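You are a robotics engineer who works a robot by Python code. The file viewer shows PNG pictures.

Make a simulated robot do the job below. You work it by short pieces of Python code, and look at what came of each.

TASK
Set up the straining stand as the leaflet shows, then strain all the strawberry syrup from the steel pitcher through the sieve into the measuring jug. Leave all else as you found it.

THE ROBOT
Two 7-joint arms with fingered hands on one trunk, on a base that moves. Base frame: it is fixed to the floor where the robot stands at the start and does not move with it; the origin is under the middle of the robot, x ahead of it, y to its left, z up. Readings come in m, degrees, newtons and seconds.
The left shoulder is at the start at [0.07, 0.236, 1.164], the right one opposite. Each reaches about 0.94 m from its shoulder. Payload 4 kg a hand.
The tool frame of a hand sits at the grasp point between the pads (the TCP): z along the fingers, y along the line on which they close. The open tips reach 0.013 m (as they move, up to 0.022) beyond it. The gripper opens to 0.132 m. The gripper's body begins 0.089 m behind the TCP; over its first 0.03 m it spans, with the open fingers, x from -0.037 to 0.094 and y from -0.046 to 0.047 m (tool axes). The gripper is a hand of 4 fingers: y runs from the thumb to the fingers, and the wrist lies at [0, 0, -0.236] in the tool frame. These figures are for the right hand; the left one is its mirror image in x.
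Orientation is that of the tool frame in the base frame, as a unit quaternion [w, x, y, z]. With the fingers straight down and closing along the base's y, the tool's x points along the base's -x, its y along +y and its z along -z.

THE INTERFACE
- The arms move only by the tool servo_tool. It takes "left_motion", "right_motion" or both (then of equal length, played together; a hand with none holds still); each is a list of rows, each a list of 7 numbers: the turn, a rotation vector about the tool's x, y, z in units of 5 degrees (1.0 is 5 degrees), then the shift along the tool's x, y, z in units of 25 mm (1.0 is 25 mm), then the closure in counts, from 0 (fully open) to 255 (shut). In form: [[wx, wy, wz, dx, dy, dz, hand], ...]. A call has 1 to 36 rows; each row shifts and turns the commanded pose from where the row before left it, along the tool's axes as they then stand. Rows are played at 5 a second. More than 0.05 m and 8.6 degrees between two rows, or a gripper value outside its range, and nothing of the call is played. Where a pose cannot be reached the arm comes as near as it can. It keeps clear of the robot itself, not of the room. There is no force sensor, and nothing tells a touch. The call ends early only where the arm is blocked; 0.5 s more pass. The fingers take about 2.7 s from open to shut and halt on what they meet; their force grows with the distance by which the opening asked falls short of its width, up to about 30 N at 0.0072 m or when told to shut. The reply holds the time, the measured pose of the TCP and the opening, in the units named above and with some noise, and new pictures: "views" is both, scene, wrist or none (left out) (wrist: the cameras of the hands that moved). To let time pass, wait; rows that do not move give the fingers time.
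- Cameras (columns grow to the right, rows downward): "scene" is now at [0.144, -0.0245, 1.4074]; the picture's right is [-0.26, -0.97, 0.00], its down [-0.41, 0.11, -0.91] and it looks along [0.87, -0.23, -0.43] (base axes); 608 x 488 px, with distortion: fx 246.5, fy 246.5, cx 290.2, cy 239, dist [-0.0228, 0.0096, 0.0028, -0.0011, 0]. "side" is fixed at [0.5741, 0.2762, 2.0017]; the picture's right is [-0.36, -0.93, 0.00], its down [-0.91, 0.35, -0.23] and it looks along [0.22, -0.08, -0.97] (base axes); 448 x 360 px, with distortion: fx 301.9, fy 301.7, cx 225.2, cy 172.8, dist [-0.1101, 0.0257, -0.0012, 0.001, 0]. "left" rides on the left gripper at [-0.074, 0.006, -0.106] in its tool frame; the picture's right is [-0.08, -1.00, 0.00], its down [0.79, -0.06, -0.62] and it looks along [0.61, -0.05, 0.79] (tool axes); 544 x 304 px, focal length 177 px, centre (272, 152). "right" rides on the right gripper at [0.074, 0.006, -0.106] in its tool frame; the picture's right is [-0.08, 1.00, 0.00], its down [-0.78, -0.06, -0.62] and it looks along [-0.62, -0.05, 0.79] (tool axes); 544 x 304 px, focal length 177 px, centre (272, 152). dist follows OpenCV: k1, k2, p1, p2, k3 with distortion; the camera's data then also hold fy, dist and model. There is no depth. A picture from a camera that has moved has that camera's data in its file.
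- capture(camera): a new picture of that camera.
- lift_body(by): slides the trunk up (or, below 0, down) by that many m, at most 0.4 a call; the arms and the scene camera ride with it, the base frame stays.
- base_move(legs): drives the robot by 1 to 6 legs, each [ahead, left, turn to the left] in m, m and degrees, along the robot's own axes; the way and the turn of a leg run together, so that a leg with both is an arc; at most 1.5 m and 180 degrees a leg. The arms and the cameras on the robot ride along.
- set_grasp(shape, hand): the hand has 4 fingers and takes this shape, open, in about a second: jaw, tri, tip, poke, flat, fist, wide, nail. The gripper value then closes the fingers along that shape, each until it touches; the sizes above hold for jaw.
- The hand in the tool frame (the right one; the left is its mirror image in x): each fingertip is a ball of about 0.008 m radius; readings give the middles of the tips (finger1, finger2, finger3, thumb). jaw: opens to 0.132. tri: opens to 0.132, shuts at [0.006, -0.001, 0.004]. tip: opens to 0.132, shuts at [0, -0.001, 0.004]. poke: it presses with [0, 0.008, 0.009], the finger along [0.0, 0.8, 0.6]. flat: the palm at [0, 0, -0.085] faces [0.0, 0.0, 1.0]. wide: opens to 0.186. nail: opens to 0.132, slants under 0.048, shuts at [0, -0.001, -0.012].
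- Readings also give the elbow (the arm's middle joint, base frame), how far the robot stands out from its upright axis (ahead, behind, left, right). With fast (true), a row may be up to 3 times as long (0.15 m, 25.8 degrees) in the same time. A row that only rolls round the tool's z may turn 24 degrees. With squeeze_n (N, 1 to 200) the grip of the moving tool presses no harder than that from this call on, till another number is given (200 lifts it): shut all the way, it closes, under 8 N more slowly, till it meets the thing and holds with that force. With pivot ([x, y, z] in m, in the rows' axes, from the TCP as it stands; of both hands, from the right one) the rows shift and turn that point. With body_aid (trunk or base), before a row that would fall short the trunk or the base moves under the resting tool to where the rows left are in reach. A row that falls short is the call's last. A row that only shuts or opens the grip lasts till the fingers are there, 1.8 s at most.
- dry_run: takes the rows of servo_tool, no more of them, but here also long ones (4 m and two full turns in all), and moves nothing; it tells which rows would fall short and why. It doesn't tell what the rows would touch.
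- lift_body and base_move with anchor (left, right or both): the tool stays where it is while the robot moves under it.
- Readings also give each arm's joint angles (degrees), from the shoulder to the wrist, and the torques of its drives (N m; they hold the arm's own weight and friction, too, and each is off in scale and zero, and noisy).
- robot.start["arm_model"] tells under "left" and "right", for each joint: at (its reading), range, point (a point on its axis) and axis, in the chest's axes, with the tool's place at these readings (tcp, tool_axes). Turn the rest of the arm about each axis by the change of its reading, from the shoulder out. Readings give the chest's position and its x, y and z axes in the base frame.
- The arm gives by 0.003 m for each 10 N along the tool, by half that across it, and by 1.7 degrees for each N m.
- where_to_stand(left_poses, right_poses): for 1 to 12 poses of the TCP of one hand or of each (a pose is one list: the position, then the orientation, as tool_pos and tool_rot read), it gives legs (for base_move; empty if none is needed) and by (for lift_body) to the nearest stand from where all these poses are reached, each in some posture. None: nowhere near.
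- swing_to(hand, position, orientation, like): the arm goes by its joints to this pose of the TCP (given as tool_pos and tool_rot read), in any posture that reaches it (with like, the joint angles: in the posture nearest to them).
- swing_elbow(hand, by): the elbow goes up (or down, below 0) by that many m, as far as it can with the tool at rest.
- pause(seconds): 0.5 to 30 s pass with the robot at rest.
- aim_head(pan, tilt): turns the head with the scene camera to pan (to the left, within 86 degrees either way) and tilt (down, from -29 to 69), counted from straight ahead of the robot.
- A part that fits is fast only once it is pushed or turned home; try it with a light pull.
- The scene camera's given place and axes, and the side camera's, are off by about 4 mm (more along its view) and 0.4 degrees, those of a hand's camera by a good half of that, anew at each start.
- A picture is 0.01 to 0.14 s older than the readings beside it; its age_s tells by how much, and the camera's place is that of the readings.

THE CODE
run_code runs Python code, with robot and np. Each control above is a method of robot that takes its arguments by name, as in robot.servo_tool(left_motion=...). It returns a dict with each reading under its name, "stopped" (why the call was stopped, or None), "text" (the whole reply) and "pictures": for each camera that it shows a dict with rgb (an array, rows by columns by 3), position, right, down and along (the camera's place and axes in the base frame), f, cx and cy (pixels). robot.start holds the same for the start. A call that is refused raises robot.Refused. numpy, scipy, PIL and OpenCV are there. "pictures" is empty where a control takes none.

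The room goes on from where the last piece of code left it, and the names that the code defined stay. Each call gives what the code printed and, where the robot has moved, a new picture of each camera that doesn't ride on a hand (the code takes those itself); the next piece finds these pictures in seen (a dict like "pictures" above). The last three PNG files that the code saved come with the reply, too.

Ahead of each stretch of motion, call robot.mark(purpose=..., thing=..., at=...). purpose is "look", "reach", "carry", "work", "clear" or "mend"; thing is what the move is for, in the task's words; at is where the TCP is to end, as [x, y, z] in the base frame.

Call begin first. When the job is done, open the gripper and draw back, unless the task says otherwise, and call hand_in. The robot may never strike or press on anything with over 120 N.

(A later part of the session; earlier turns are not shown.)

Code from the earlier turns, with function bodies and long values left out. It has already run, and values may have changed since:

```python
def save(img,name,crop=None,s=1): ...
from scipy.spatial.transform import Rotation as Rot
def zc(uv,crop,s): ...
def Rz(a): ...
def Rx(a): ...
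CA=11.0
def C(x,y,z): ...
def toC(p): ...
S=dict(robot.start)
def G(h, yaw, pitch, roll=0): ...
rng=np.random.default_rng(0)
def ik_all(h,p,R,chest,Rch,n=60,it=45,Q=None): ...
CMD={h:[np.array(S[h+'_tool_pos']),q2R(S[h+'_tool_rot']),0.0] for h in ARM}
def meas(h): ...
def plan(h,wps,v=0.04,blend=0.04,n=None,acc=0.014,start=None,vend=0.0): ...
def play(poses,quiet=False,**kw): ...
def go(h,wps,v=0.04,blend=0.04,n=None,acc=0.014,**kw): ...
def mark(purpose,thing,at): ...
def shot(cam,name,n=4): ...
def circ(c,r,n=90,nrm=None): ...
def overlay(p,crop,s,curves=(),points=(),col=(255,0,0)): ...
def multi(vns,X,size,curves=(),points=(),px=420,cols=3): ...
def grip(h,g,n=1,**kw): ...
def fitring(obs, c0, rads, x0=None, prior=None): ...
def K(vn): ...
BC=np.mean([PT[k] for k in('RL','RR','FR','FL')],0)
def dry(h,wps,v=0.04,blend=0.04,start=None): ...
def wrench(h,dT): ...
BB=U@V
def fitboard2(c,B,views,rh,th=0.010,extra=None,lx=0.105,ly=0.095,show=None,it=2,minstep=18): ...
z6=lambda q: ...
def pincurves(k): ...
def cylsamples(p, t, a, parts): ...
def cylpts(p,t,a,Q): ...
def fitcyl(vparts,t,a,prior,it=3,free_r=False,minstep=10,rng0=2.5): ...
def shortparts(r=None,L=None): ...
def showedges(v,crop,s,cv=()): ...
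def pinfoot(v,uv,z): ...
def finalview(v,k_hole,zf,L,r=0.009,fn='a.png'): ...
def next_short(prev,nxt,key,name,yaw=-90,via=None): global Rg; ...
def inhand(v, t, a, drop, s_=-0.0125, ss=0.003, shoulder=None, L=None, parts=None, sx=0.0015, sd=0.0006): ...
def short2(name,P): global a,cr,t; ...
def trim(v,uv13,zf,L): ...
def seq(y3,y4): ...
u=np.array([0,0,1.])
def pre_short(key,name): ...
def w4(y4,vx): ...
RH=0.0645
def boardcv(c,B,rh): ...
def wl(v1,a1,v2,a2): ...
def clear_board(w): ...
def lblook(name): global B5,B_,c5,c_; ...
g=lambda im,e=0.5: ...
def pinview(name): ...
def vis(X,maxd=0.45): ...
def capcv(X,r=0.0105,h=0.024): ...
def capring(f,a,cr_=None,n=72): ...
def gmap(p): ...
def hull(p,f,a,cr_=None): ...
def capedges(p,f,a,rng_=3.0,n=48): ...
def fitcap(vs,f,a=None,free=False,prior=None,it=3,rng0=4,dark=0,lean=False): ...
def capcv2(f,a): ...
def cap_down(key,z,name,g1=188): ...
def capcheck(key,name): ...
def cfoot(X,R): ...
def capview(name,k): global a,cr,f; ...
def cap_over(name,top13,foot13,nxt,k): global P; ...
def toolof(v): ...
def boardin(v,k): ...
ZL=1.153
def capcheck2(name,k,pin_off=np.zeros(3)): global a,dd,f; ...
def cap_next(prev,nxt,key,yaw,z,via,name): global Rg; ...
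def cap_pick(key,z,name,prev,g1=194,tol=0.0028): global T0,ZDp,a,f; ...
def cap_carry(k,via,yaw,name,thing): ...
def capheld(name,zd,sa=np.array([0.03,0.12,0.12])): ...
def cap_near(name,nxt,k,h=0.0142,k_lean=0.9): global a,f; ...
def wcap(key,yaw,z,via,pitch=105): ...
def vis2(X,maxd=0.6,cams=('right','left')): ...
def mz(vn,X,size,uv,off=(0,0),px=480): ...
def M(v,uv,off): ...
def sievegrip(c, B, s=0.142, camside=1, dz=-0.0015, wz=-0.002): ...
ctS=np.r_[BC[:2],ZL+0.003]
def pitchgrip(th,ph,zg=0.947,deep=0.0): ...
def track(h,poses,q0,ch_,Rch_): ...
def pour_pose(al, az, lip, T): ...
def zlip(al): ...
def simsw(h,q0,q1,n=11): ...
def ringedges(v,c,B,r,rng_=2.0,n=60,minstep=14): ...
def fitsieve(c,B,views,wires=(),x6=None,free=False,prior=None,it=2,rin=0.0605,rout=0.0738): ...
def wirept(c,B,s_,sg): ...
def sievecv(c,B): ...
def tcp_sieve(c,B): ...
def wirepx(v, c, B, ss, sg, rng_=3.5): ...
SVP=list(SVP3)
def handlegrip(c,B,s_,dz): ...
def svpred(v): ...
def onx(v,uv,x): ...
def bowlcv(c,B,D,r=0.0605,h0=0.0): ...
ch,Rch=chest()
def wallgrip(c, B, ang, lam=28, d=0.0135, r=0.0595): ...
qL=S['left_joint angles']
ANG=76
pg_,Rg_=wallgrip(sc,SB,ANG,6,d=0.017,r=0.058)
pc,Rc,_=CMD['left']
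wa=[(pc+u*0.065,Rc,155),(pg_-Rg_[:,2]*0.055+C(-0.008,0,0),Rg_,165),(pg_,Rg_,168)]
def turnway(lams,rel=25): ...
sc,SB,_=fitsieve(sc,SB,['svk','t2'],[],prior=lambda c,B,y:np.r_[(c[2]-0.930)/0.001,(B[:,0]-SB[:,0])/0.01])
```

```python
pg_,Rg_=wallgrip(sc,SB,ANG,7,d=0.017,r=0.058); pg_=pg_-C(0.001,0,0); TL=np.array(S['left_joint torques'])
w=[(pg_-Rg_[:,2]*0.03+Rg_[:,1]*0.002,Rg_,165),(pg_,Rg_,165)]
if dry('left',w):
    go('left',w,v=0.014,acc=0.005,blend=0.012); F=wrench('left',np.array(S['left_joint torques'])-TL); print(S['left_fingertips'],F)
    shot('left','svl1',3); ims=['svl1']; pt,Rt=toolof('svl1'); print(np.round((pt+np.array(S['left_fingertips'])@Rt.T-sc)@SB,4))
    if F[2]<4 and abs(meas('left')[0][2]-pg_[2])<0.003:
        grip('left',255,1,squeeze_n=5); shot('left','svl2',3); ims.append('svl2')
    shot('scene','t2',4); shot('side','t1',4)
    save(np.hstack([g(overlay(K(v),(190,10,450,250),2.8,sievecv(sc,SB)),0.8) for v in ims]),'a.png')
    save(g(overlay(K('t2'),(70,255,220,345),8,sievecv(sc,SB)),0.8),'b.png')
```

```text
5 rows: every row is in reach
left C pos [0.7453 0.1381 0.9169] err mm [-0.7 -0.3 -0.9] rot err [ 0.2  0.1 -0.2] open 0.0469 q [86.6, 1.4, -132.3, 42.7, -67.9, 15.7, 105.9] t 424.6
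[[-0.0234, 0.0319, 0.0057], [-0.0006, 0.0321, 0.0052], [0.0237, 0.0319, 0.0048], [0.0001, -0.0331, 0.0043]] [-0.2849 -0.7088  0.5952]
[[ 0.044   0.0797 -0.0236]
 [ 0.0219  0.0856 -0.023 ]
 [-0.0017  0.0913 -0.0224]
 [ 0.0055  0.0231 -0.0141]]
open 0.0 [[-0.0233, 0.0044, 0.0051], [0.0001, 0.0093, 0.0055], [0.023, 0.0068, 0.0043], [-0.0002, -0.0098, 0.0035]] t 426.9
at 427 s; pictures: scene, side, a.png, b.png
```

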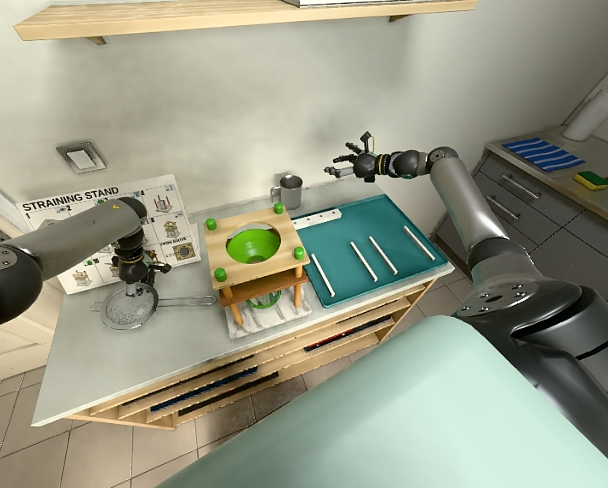

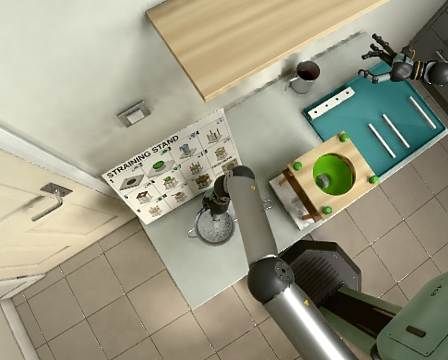

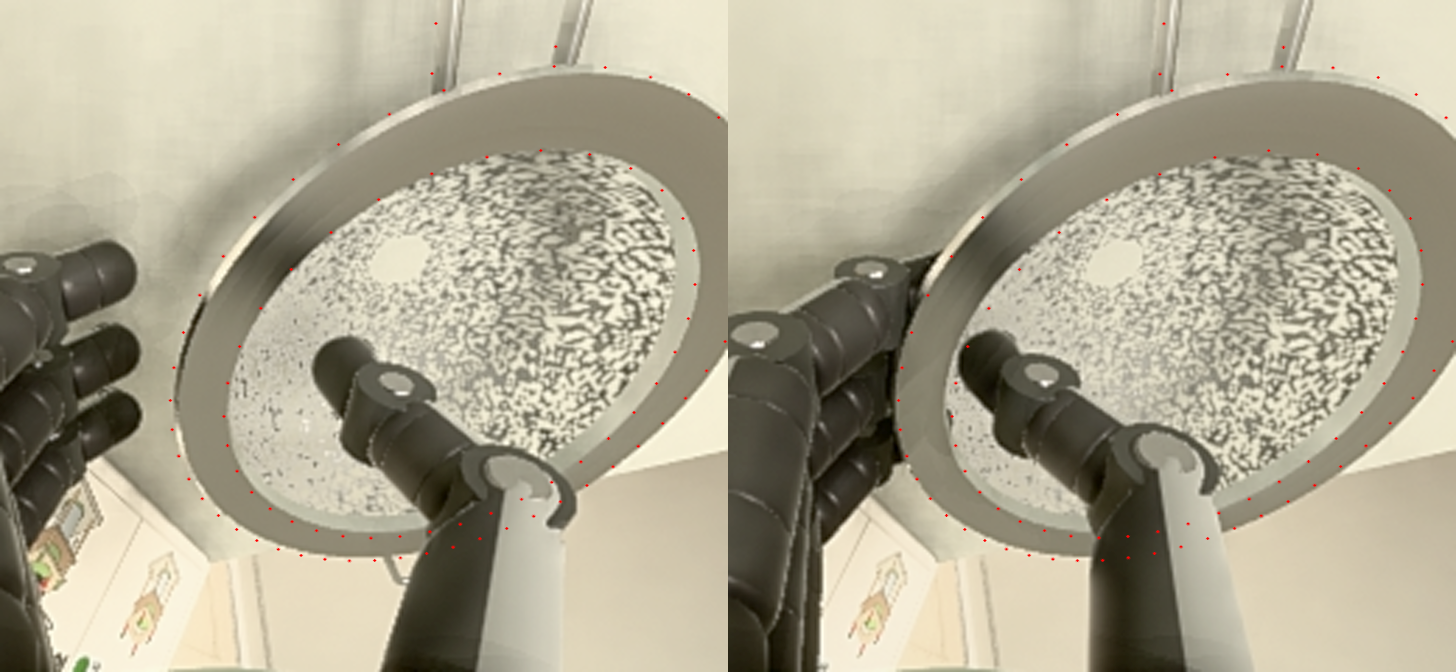

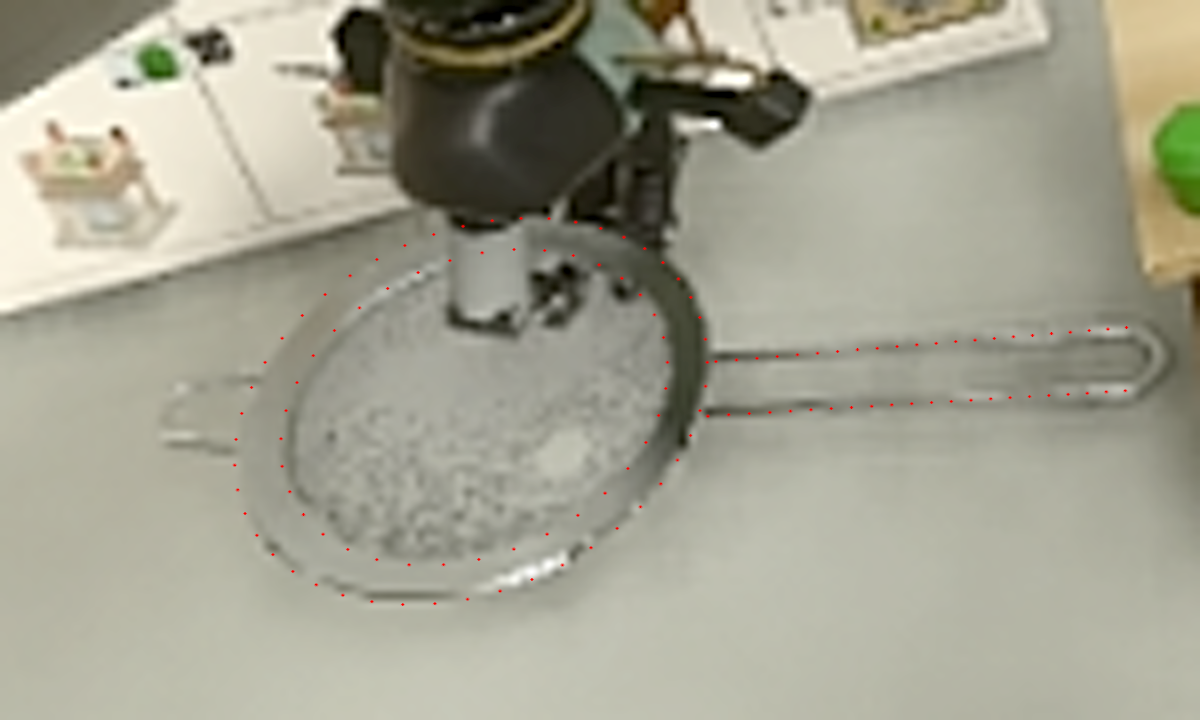

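```python
grip('left',255,1,squeeze_n=28); shot('left','svm',3)
pc,Rc,_=CMD['left']; mark('carry','sieve',wallgrip(ctS,BB,ANG,20)[0])
w=[(pc+C(-0.015,0,0.05),Rc)]
if dry('left',w):
    go('left',w,v=0.012,acc=0.004); print(S['left_fingertips']); shot('left','svn',3); shot('scene','t2',4); shot('side','t1',4)
    pt,Rt=toolof('svl1'); HS=dict(c=Rt.T@(sc-pt),B=Rt.T@SB)
    save(np.hstack([g(overlay(K(v),(190,10,480,260),2.5,sievecv(*svpred(v))),0.8) for v in('svm','svn')]),'a.png')
    save(g(overlay(K('t2'),(60,245,220,345),8,sievecv(*svpred('svn'))),0.8),'b.png')
```

```text
open 0.0 [[-0.0229, 0.0027, 0.0045], [-0.0008, 0.0082, 0.005], [0.0236, 0.0037, 0.0036], [-0.0004, -0.0062, 0.0024]] t 427.6
5 rows: every row is in reach
left C pos [0.7307 0.1396 0.9685] err mm [-0.3  1.2  0.7] rot err [0.1 0.2 0.3] open 0.0 q [93.6, 7.5, -127.1, 56.1, -72.6, 12.3, 109.4] t 429.7
[[-0.0229, 0.0027, 0.0045], [-0.0005, 0.0065, 0.0051], [0.0231, 0.0044, 0.0034], [-0.0004, -0.0062, 0.0024]]
at 430 s; pictures: scene, side, a.png, b.png
```

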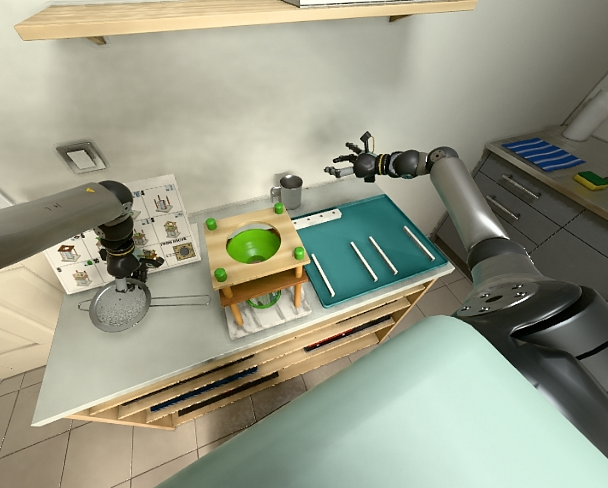

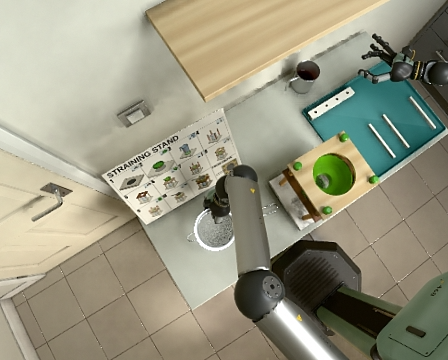

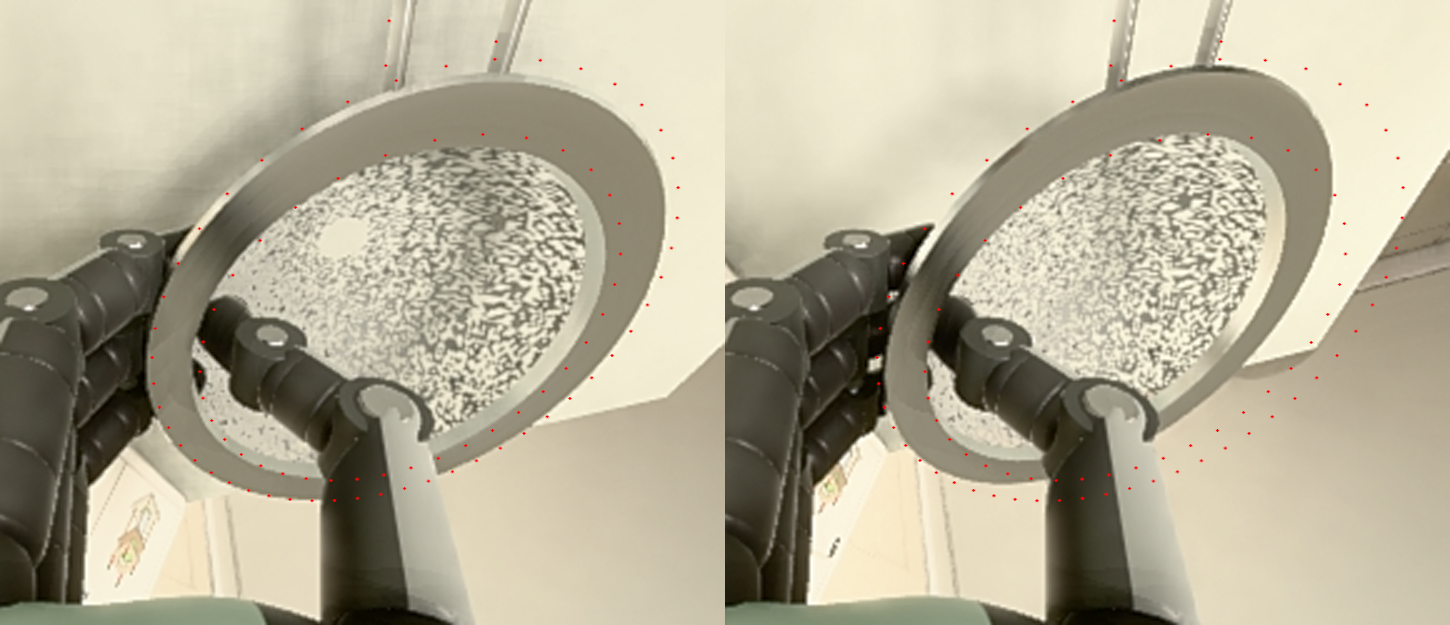

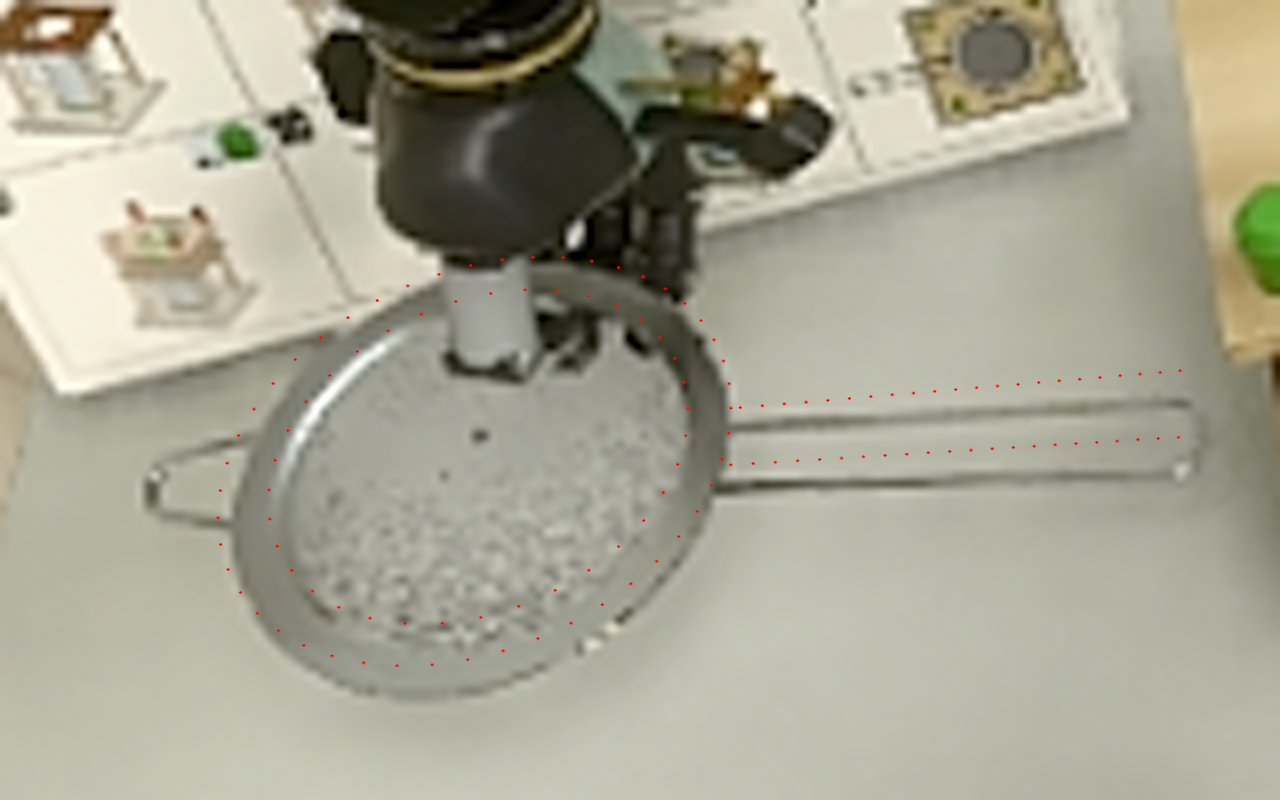

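```python
def M25(uv,off=0): return zc(np.array(uv,float)-[off,0],(190,10),2.5)
o_=M25([(885,380),(897,310),(940,220),(1020,140),(1120,86),(1220,66),(1295,90),(1332,170),(1310,270),(1240,362),(1170,420),(1030,482),(940,472),(895,430)],725)
i_=M25([(928,385),(945,300),(1000,225),(1090,165),(1200,133),(1265,160),(1287,220),(1255,310),(1180,385),(1030,461),(965,452)],725)
c0,B0=svpred('svn')
c_,N_,e=fitring([(K('svn'),o_,0),(K('svn'),i_,1),(K('t2'),zc([(233,530),(250,450),(310,365),(400,300),(728,420),(710,505),(620,622),(520,682),(420,698),(320,675),(255,610)],(60,245),8),0)],c0,[(SVP[4],0),(SVP[5],0)]); print(toC(c_),toC(N_[:,2]),e)
ex=B0[:,0]-N_[:,2]*(B0[:,0]@N_[:,2]); ex/=np.linalg.norm(ex); B0=np.c_[ex,np.cross(N_[:,2],ex),N_[:,2]]
WH=[(1,M25([(1128,5),(1122,45),(1116,85)],725)),(-1,M25([(1221,5),(1213,35),(1206,60)],725))]
wires=[('svn',s_,px) for s_,px in WH]+[('t2',1,zc([(740,428),(950,415),(1170,403)],(60,245),8)),('t2',-1,zc([(730,489),(950,481),(1160,472)],(60,245),8))]
c_,B_,_=fitsieve(c_,B0,['svn','t2'],wires)
pt,Rt=toolof('svn'); HS=dict(c=Rt.T@(c_-pt),B=Rt.T@B_)
print('tips in the sieve frame',np.round((pt+np.array(S['left_fingertips'])@Rt.T-c_)@B_,4)); print('tool axes in the sieve frame',(B_.T@Rt).T.round(3))
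save(g(overlay(K('svn'),(190,10,480,260),3,sievecv(c_,B_)),0.8),'a.png'); save(g(overlay(K('t2'),(60,245,220,345),8,sievecv(c_,B_)),0.8),'b.png')
```

```text
[0.6793 0.1627 0.9716] [-0.2336 -0.1276  0.9639] 0.9895063850527714
{('svn', 0): (52, 0.49), ('svn', 1): (48, 1.0), ('t2', 0): (55, 0.93), ('t2', 1): (25, 0.98), ('svn', 'w', 0): (3, 0.46), ('svn', 'w', 1): (3, 0.62), ('t2', 'w', 2): (3, 1.11), ('t2', 'w', 3): (3, 1.31)}
centre [0.6791 0.1634 0.971 ] tilt [-12.9  -8. ] azim -102.9 [-0.0024  0.0028  0.0107  0.0133  0.0736  0.06  ]
tips in the sieve frame [[ 0.0351  0.0523 -0.0172]
 [ 0.0137  0.0599 -0.0184]
 [-0.0097  0.0628 -0.0157]
 [ 0.0116  0.0487 -0.0122]]
tool axes in the sieve frame [[-0.982  0.186  0.022]
 [ 0.173  0.944 -0.283]
 [-0.074 -0.274 -0.959]]
at 430 s; pictures: a.png, b.png
```

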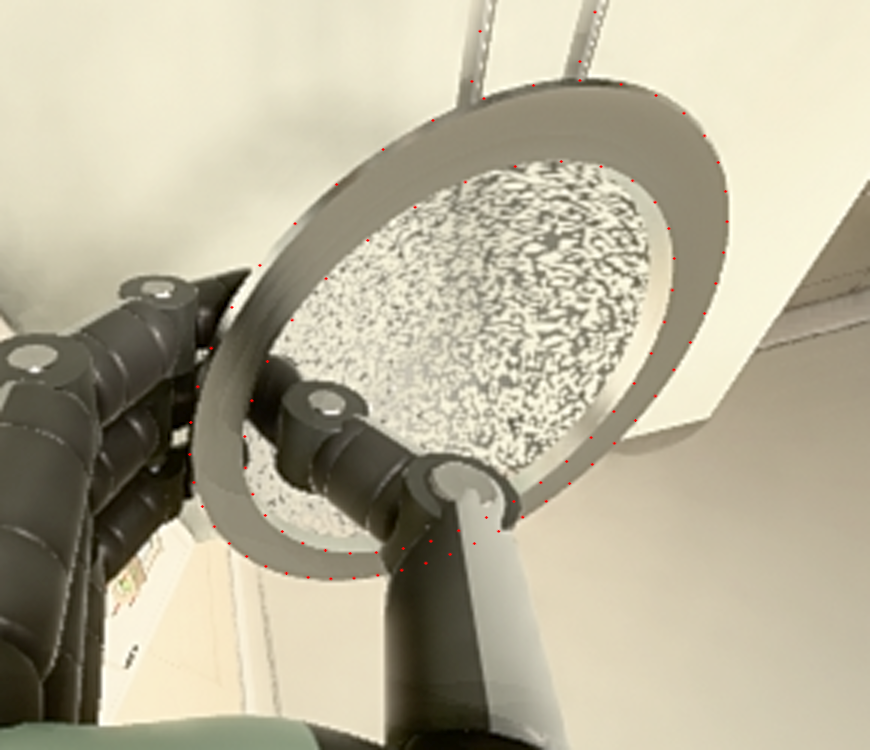

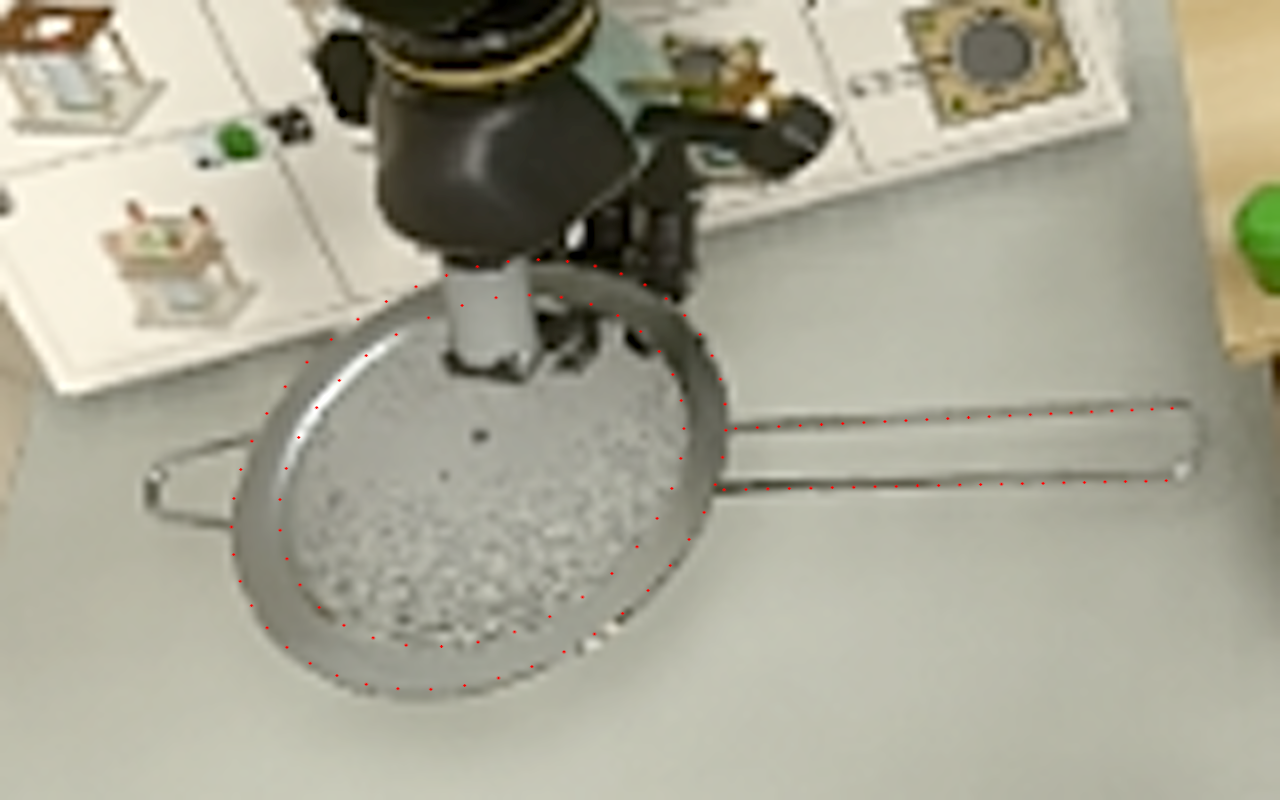

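```python
SPTS=np.vstack([circ([0,0,0],0.074,24)]+[circ([0,0,-0.049*np.sin(t_)],0.061*np.cos(t_),16) for t_ in np.radians([25,50,75])]+[[[s_,y_,0] for s_ in np.linspace(0.08,0.235,9) for y_ in(-0.015,0.015)],[[-0.103,0,0]]])
def clear_sieve(w):
    out=[]
    for p,R,_ in plan('left',w,0.02,0.05):
        W=p+R@HS['c']+SPTS@(R@HS['B']).T
        q=np.abs((W-np.r_[BC[:2],1.03])@BB)-[0.108,0.098,0.148]; d=np.linalg.norm(np.maximum(q,0),axis=1).min()
        Wc=toC(W); dl=((0.8245+(np.minimum(Wc[:,2],1.141)-0.882)*0.616-Wc[:,0])*0.85+np.maximum(Wc[:,2]-1.141,0)).min(); out.append((d,dl,Wc[:,0].min()))
    return np.round(np.array(out),3)
def sv_at(cx,cy,cz,az,droop): B=Rz(CA+az)@Rx(droop); return tcp_sieve(C(cx,cy,cz),B)
w=[sv_at(0.665,0.17,1.05,-106,12),sv_at(0.65,0.155,1.17,-135,11),sv_at(0.655,0.05,1.255,-178,5),sv_at(0.645,-0.10,1.265,-225,0),tcp_sieve(np.r_[BC[:2],1.255],BB),tcp_sieve(np.r_[BC[:2],1.215],BB)]
print(toC((Rz(CA-106)@Rx(12))[:,2])); print(clear_sieve(w)[::3].T)
if dry('left',w+[tcp_sieve(np.r_[BC[:2],1.165],BB)],blend=0.05):
    go('left',w,v=0.028,acc=0.005,blend=0.05); print(S['left_fingertips'])
    shot('left','svo',3); shot('scene','t2',4); shot('side','t1',4)
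    save(g(overlay(K('svo'),(150,0,500,260),3,sievecv(*svpred('svo'))),0.8),'a.png')
    save(multi(['t2','t1'],svpred('svo')[0]+BB[:,0]*0.05,0.2,sievecv(*svpred('svo')),px=620),'b.png')
```

```text
[-0.1999  0.0573  0.9781]
[[0.04  0.043 0.05  0.062 0.08  0.103 0.126 0.132 0.119 0.1   0.078 0.056 0.043 0.039 0.037 0.035 0.033 0.03  0.   ]
 [0.122 0.159 0.189 0.216 0.241 0.261 0.272 0.286 0.3   0.309 0.315 0.325 0.337 0.34  0.343 0.345 0.35  0.355 0.323]
 [0.605 0.589 0.553 0.511 0.477 0.451 0.433 0.422 0.419 0.419 0.423 0.434 0.45  0.472 0.499 0.529 0.554 0.544 0.541]]
32 rows: every row is in reach
left C pos [ 0.5604 -0.2004  1.2022] err mm [ 0.5 -0.7 -1.1] rot err [-0.1  0.2 -0.2] open 0.0 q [137.8, -3.0, -112.5, 111.8, -49.1, 18.9, 8.6] t 440.2
[[-0.0229, 0.0027, 0.0045], [-0.0005, 0.0065, 0.0051], [0.0231, 0.0044, 0.0034], [-0.0004, -0.0062, 0.0024]]
at 440 s; pictures: scene, side, a.png, b.png
```

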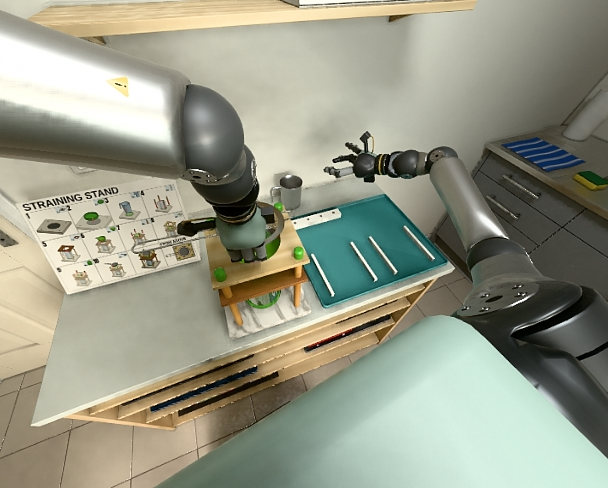

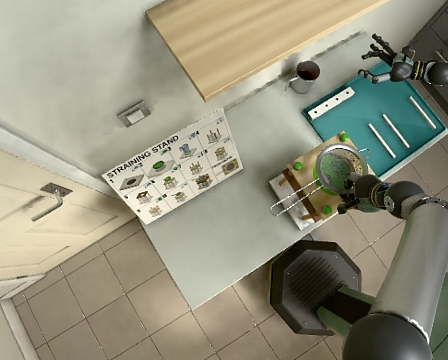

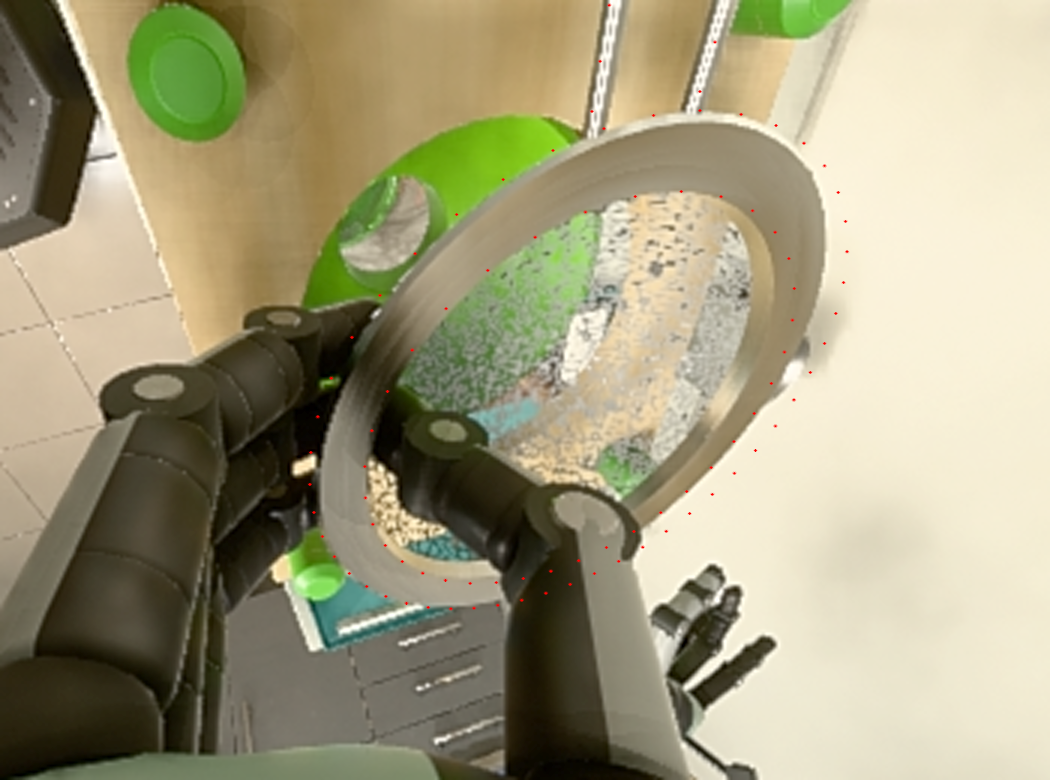

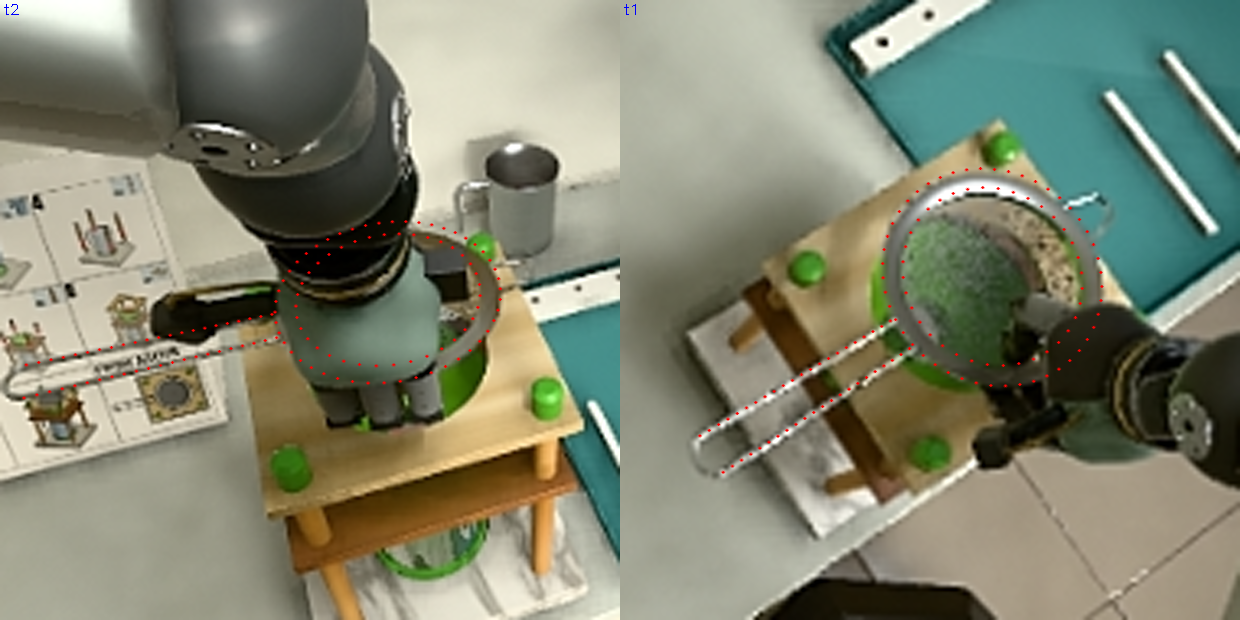

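```python
def M3(uv): return zc(uv,(150,0),3)
def svfit(v,o_=None,i_=None,wires=()):
    c0,B0=svpred(v)
    if o_ is not None:
        c0,N_,e=fitring([(K(v),o_,0),(K(v),i_,1)],c0,[(SVP[4],0),(SVP[5],0)],prior=lambda x:(x[:3]-c0)/0.004); ex=B0[:,0]-N_[:,2]*(B0[:,0]@N_[:,2]); ex/=np.linalg.norm(ex); B0=np.c_[ex,np.cross(N_[:,2],ex),N_[:,2]]
    c_,B_,_=fitsieve(c0,B0,[v,'t1'],wires); pt,Rt=toolof(v); HS.update(c=Rt.T@(c_-pt),B=Rt.T@B_)
    print('tips in the sieve frame',np.round((pt+np.array(S['left_fingertips'])@Rt.T-c_)@B_,4).tolist()); return c_,B_
c_,B_=svfit('svo',M3([(320,490),(335,400),(400,280),(500,185),(600,132),(710,113),(790,140),(825,230),(805,330),(730,440),(640,525),(480,603),(400,598),(340,555)]),M3([(367,490),(380,410),(440,315),(530,240),(620,198),(700,193),(755,225),(775,290),(745,380),(690,455),(490,572),(410,562)]),
   [('svo',1,M3([(614,8),(603,70),(593,130)])),('svo',-1,M3([(725,8),(708,60),(692,108)]))])
cb,Bb=fitboard2(np.r_[BC[:2],ZL],BB,['svo','t1'],RH,it=3,extra=lambda c,B:np.r_[B[:2,2]/0.003,(c[2]-ZL)/0.001,(c[:2]-BC[:2])/0.002],minstep=14)
# seated, then tipped up about the far flange until the fingertips are 2.5 mm over the board
T=np.array(S['left_fingertips'])[:3]; rho=BB@[np.cos(np.radians(77)),np.sin(np.radians(77)),0]; piv=np.r_[BC[:2],ZL+0.0035]-rho*0.068
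for tl in np.arange(0,16,0.25):
    D=Rot.from_rotvec(np.cross(rho,u)*np.radians(tl)).as_matrix(); ct_=piv+D@(rho*0.068); pn,Rn=tcp_sieve(ct_,D@BB); Z=(pn+T@Rn.T)[:,2].min()-0.008-ZL
    if Z>0.002: break
print('tilt',tl,'centre',toC(ct_),toC(pn),'tips',np.round((pn+T@Rn.T-np.r_[BC[:2],ZL])@BB,4).tolist())
save(g(overlay(K('svo'),(150,0,500,260),3,sievecv(c_,B_)+boardcv(cb,Bb,RH)),0.8),'a.png')
```

```text
{('svo', 0): (38, 0.4), ('svo', 1): (31, 0.67), ('t1', 0): (21, 0.75), ('t1', 1): (40, 0.55), ('svo', 'w', 0): (3, 0.65), ('svo', 'w', 1): (3, 0.36)}
centre [ 0.617  -0.2148  1.2119] tilt [ 3.8 -0.7] azim 88.0 [-0.0024  0.0028  0.0108  0.0133  0.0732  0.0595]
tips in the sieve frame [[0.0341, 0.0519, -0.0187], [0.0125, 0.059, -0.02], [-0.0109, 0.0617, -0.0171], [0.0107, 0.0482, -0.0131]]
{'svo': (31, 0.56), 't1': (86, 0.19)} centre [ 0.6149 -0.2132  1.1541] tilt [-0.05 -0.07] azim 88.48
tilt 11.75 centre [ 0.6162 -0.2136  1.1703] [ 0.5602 -0.2007  1.1691] tips [[0.0343, 0.053, 0.0109], [0.0128, 0.0604, 0.0101], [-0.0107, 0.0625, 0.0124]]
at 440 s; pictures: a.png
```

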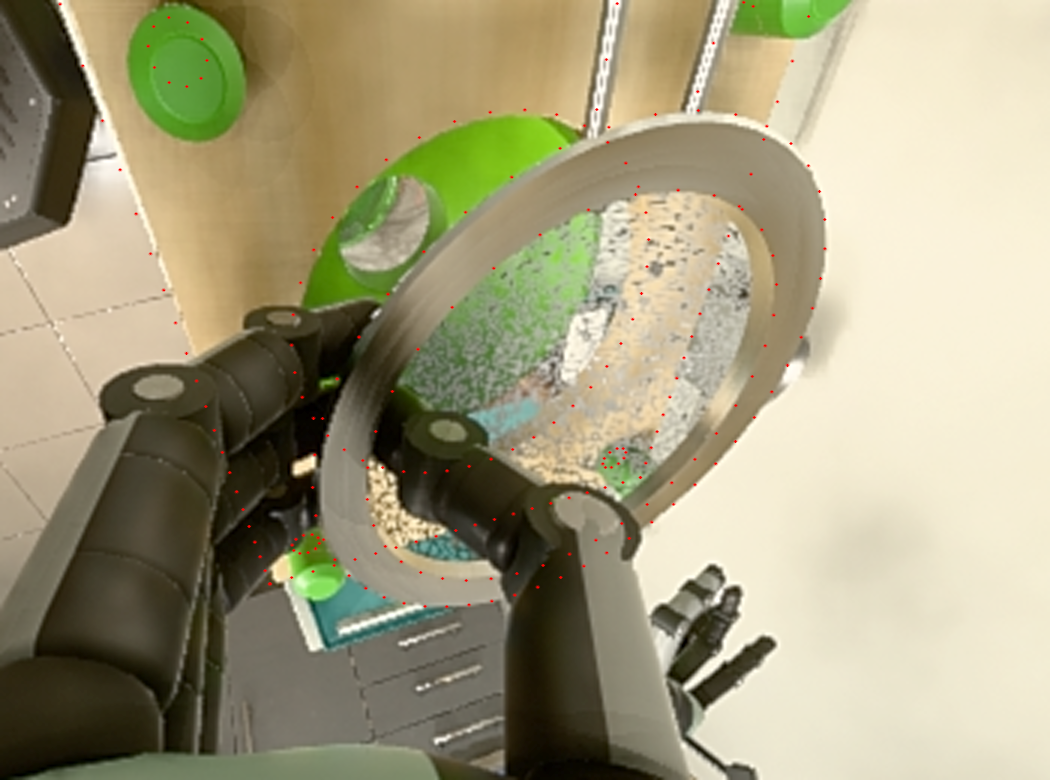

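```python
cb,Bb=fitboard2(np.r_[BC[:2],ZL]+C(0.0025,-0.001,0),BB,['svo'],RH,it=3,extra=lambda c,B:np.r_[B[:2,2]/0.003,(c[2]-ZL)/0.001,(c[:2]-BC[:2])/0.004],minstep=14)
e=toolof('svo')[0]-CMD['left'][0]; sh=(cb-np.r_[BC[:2],ZL])*[1,1,0]-e*0.7; print(toC(sh)*1000,toC(e)*1000)
pf=pn+sh*[0.8,0.8,1]; TL=np.array(S['left_joint torques']); mark('carry','sieve',pf)
w=[(pf+u*0.018,Rn),(pf,Rn)]
if dry('left',w):
    go('left',w,v=0.008,acc=0.003,blend=0.01); print(S['left_fingertips'],wrench('left',np.array(S['left_joint torques'])-TL))
    shot('left','svp',3); shot('scene','t2',4); shot('side','t1',4)
    save(g(overlay(K('svp'),(150,0,500,260),3,sievecv(*svpred('svp'))+[circ(np.r_[BC[:2],ZL],RH,40)]),0.8),'a.png')
    save(multi(['t2','t1'],svpred('svp')[0]+BB[:,0]*0.05,0.2,sievecv(*svpred('svp')),px=620),'b.png')
```

```text
{'svo': (48, 0.22)} centre [ 0.6171 -0.2152  1.1516] tilt [-0.01  0.04] azim 88.96
[ 0.8219 -0.8328  0.4169] [ 2.1229 -1.6191 -0.5956]
5 rows: every row is in reach
left C pos [ 0.5608 -0.2005  1.1688] err mm [-0.   0.9 -0.7] rot err [ 0.3 -0.  -0.1] open 0.0 q [133.3, -6.5, -115.9, 105.4, -48.5, 25.2, 5.8] t 442.8
[[-0.0229, 0.0027, 0.0045], [-0.0005, 0.0065, 0.0051], [0.0231, 0.0044, 0.0034], [-0.0004, -0.0062, 0.0024]] [ 1.1083  0.0286 -1.5006]
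at 443 s; pictures: scene, side, a.png, b.png
```

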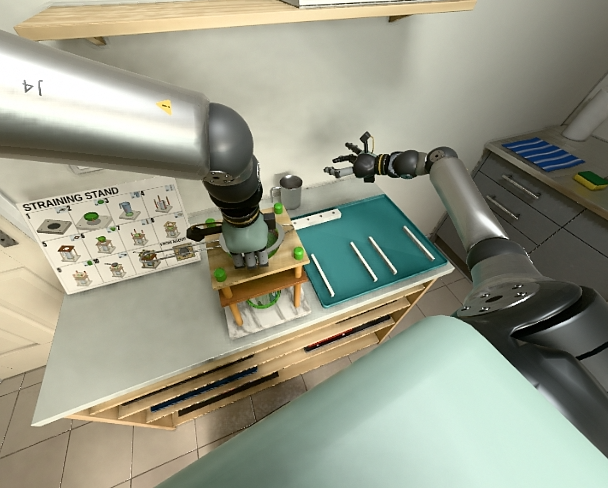

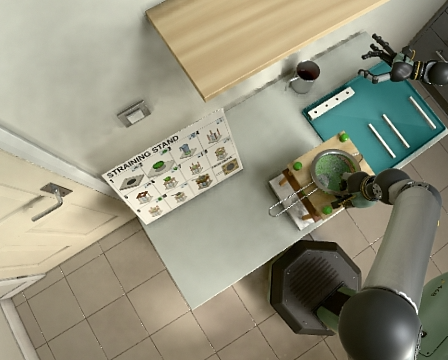

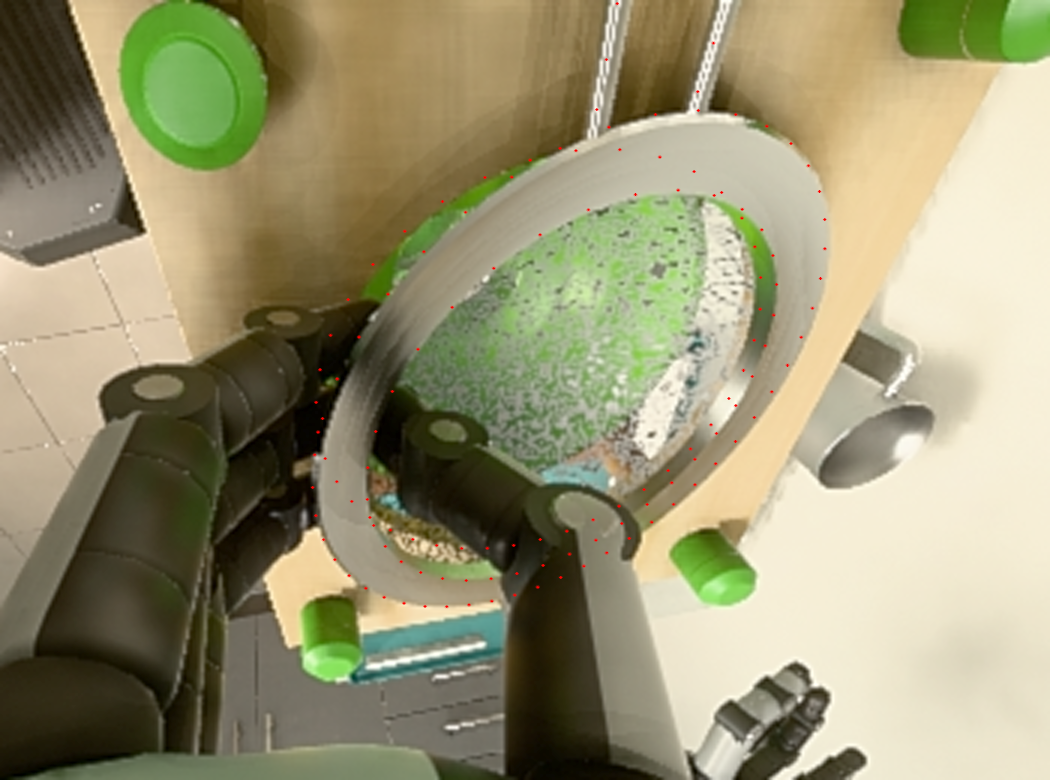

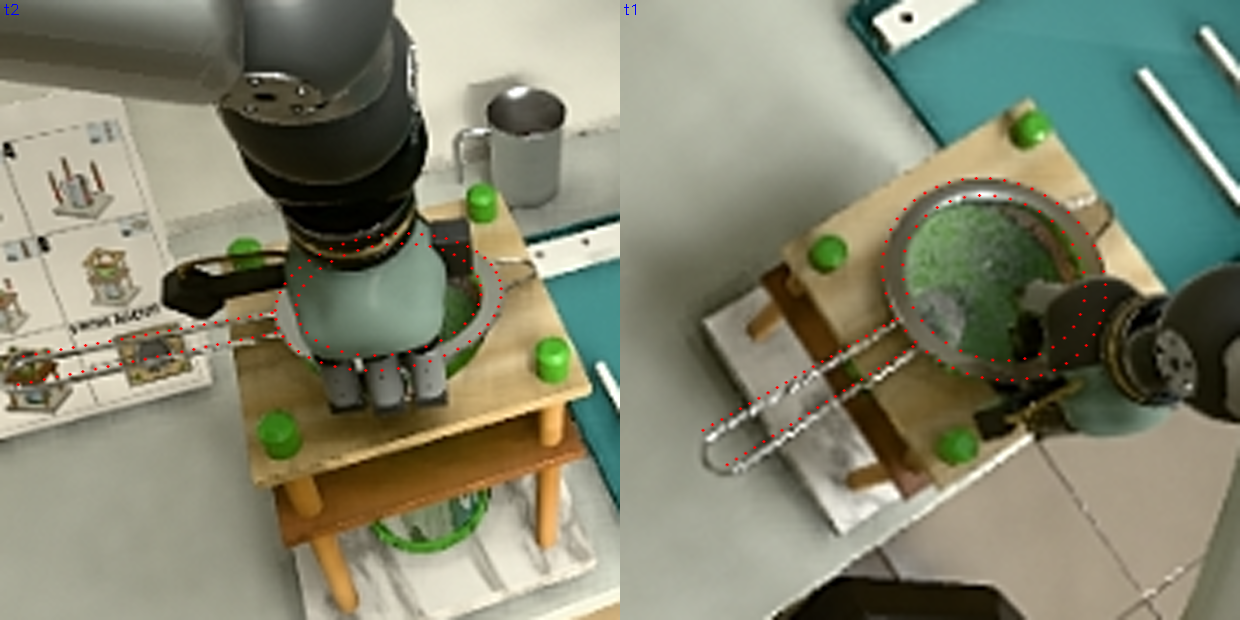

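```python
pc,Rc,_=CMD['left']; mark('clear','sieve',pc)
gs=[246,237,228,219,210,201,192,183,174,165,158]
play({'left':[(pc+u*(-0.001+0.003*k/10),Rc,g_) for k,g_ in enumerate(gs)]},squeeze_n=10); print(S['left_fingertips'],wrench('left',np.array(S['left_joint torques'])-TL))
shot('left','svq',3); shot('scene','t2',4); shot('side','t1',4)
save(g(overlay(K('svq'),(150,0,500,260),3,sievecv(ctS,BB)),0.8),'a.png')
save(multi(['t2','t1'],ctS+BB[:,0]*0.05,0.2,sievecv(ctS,BB),px=620),'b.png')
```

```text
left C pos [ 0.561  -0.2014  1.1731] err mm [ 0.1 -0.1  1.6] rot err [ 0.5  0.3 -0.3] open 0.0519 q [133.7, -6.5, -115.6, 105.2, -48.8, 25.9, 5.6] t 447.2
[[-0.0233, 0.0352, 0.0056], [0.0003, 0.0374, 0.0049], [0.0233, 0.0318, 0.0054], [-0.0003, -0.0354, 0.0049]] [ 2.423  -0.6202  3.0955]
at 447 s; pictures: scene, side, a.png, b.png
```

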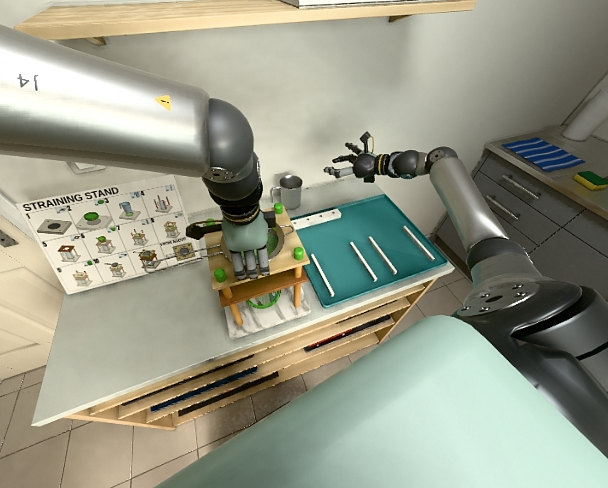

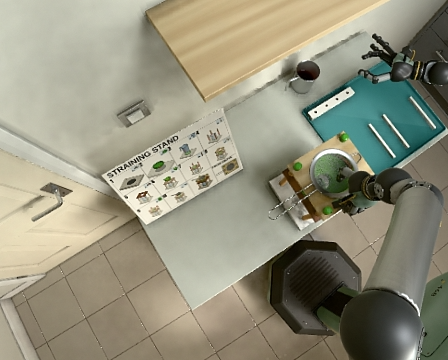

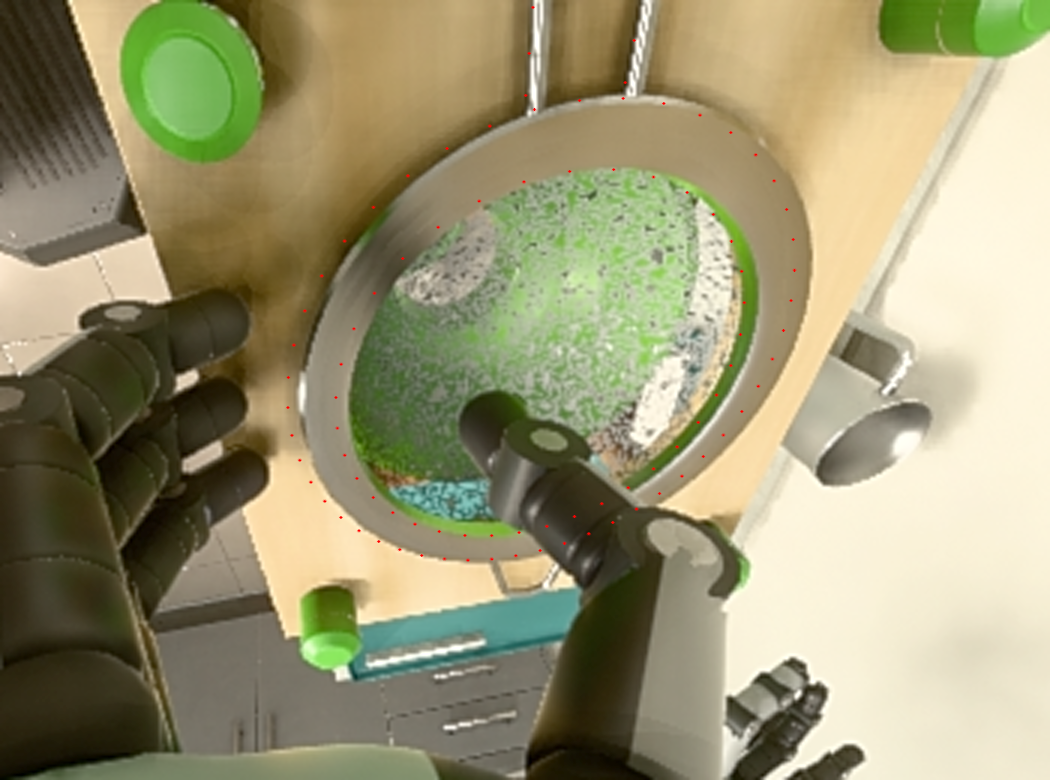

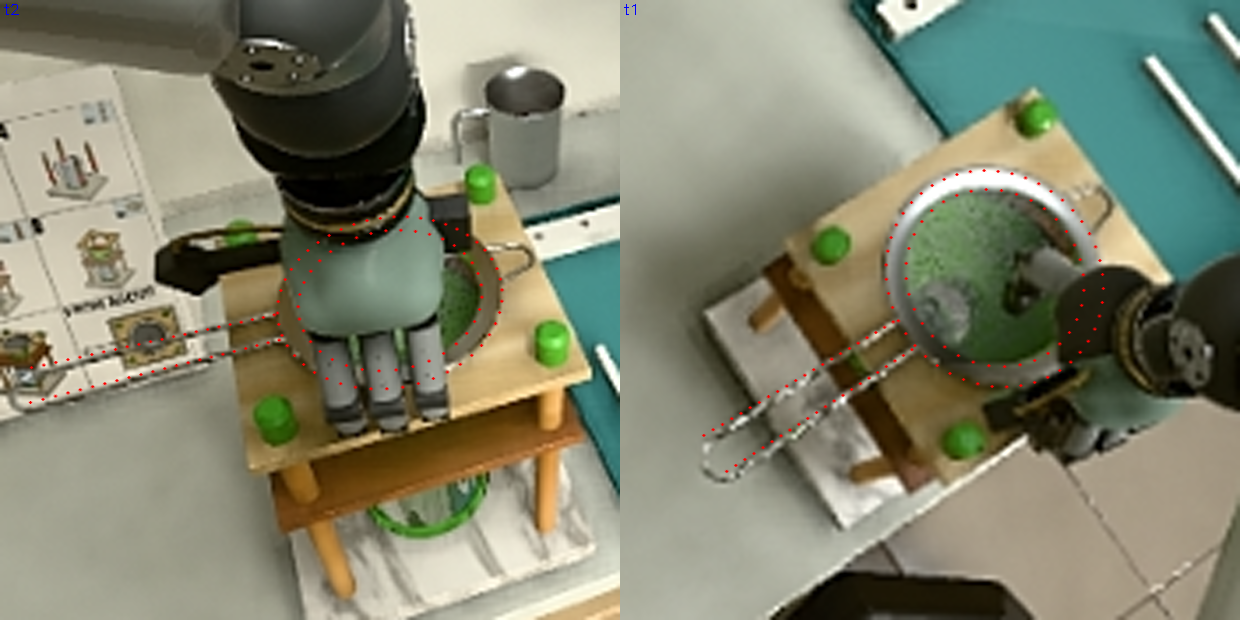

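```python
pc,Rc,_=CMD['left']; park=C(0.60,0.16,1.27); Rpk=G('left',88,112)
w=[(pc+u*0.06,Rc,150),(C(0.57,-0.08,1.26),Rc,90),(park,Rpk,0)]
if dry('left',w):
    mark('clear','sieve',park); go('left',w,blend=0.04)
    shot('left','pk',3); shot('scene','t2',6); shot('side','t1',6)
    c_,B_,_=fitsieve(ctS,BB,['t1','t2'],[]); SVC=c_
    save(K('pk')['rgb'],'a.png',s=2)
    save(multi(['t2','t1'],ctS+BB[:,0]*0.05-u*0.03,0.2,[],px=620),'b.png')
```

```text
15 rows: every row is in reach
left C pos [0.5983 0.161  1.2717] err mm [-1.7  1.   1.7] rot err [ 0.1 -0.1  0.1] open 0.1034 q [138.8, 46.9, -129.9, 98.3, -67.7, 48.1, -47.4] t 450.7
{('t1', 0): (54, 0.57), ('t1', 1): (54, 0.43), ('t2', 0): (60, 0.22), ('t2', 1): (25, 0.29)}
centre [ 0.618  -0.213   1.1557] tilt [-0.3  0.8] azim 104.5 [-0.0024  0.0028  0.0108  0.0133  0.0732  0.06  ]
at 451 s; pictures: scene, side, a.png, b.png
```

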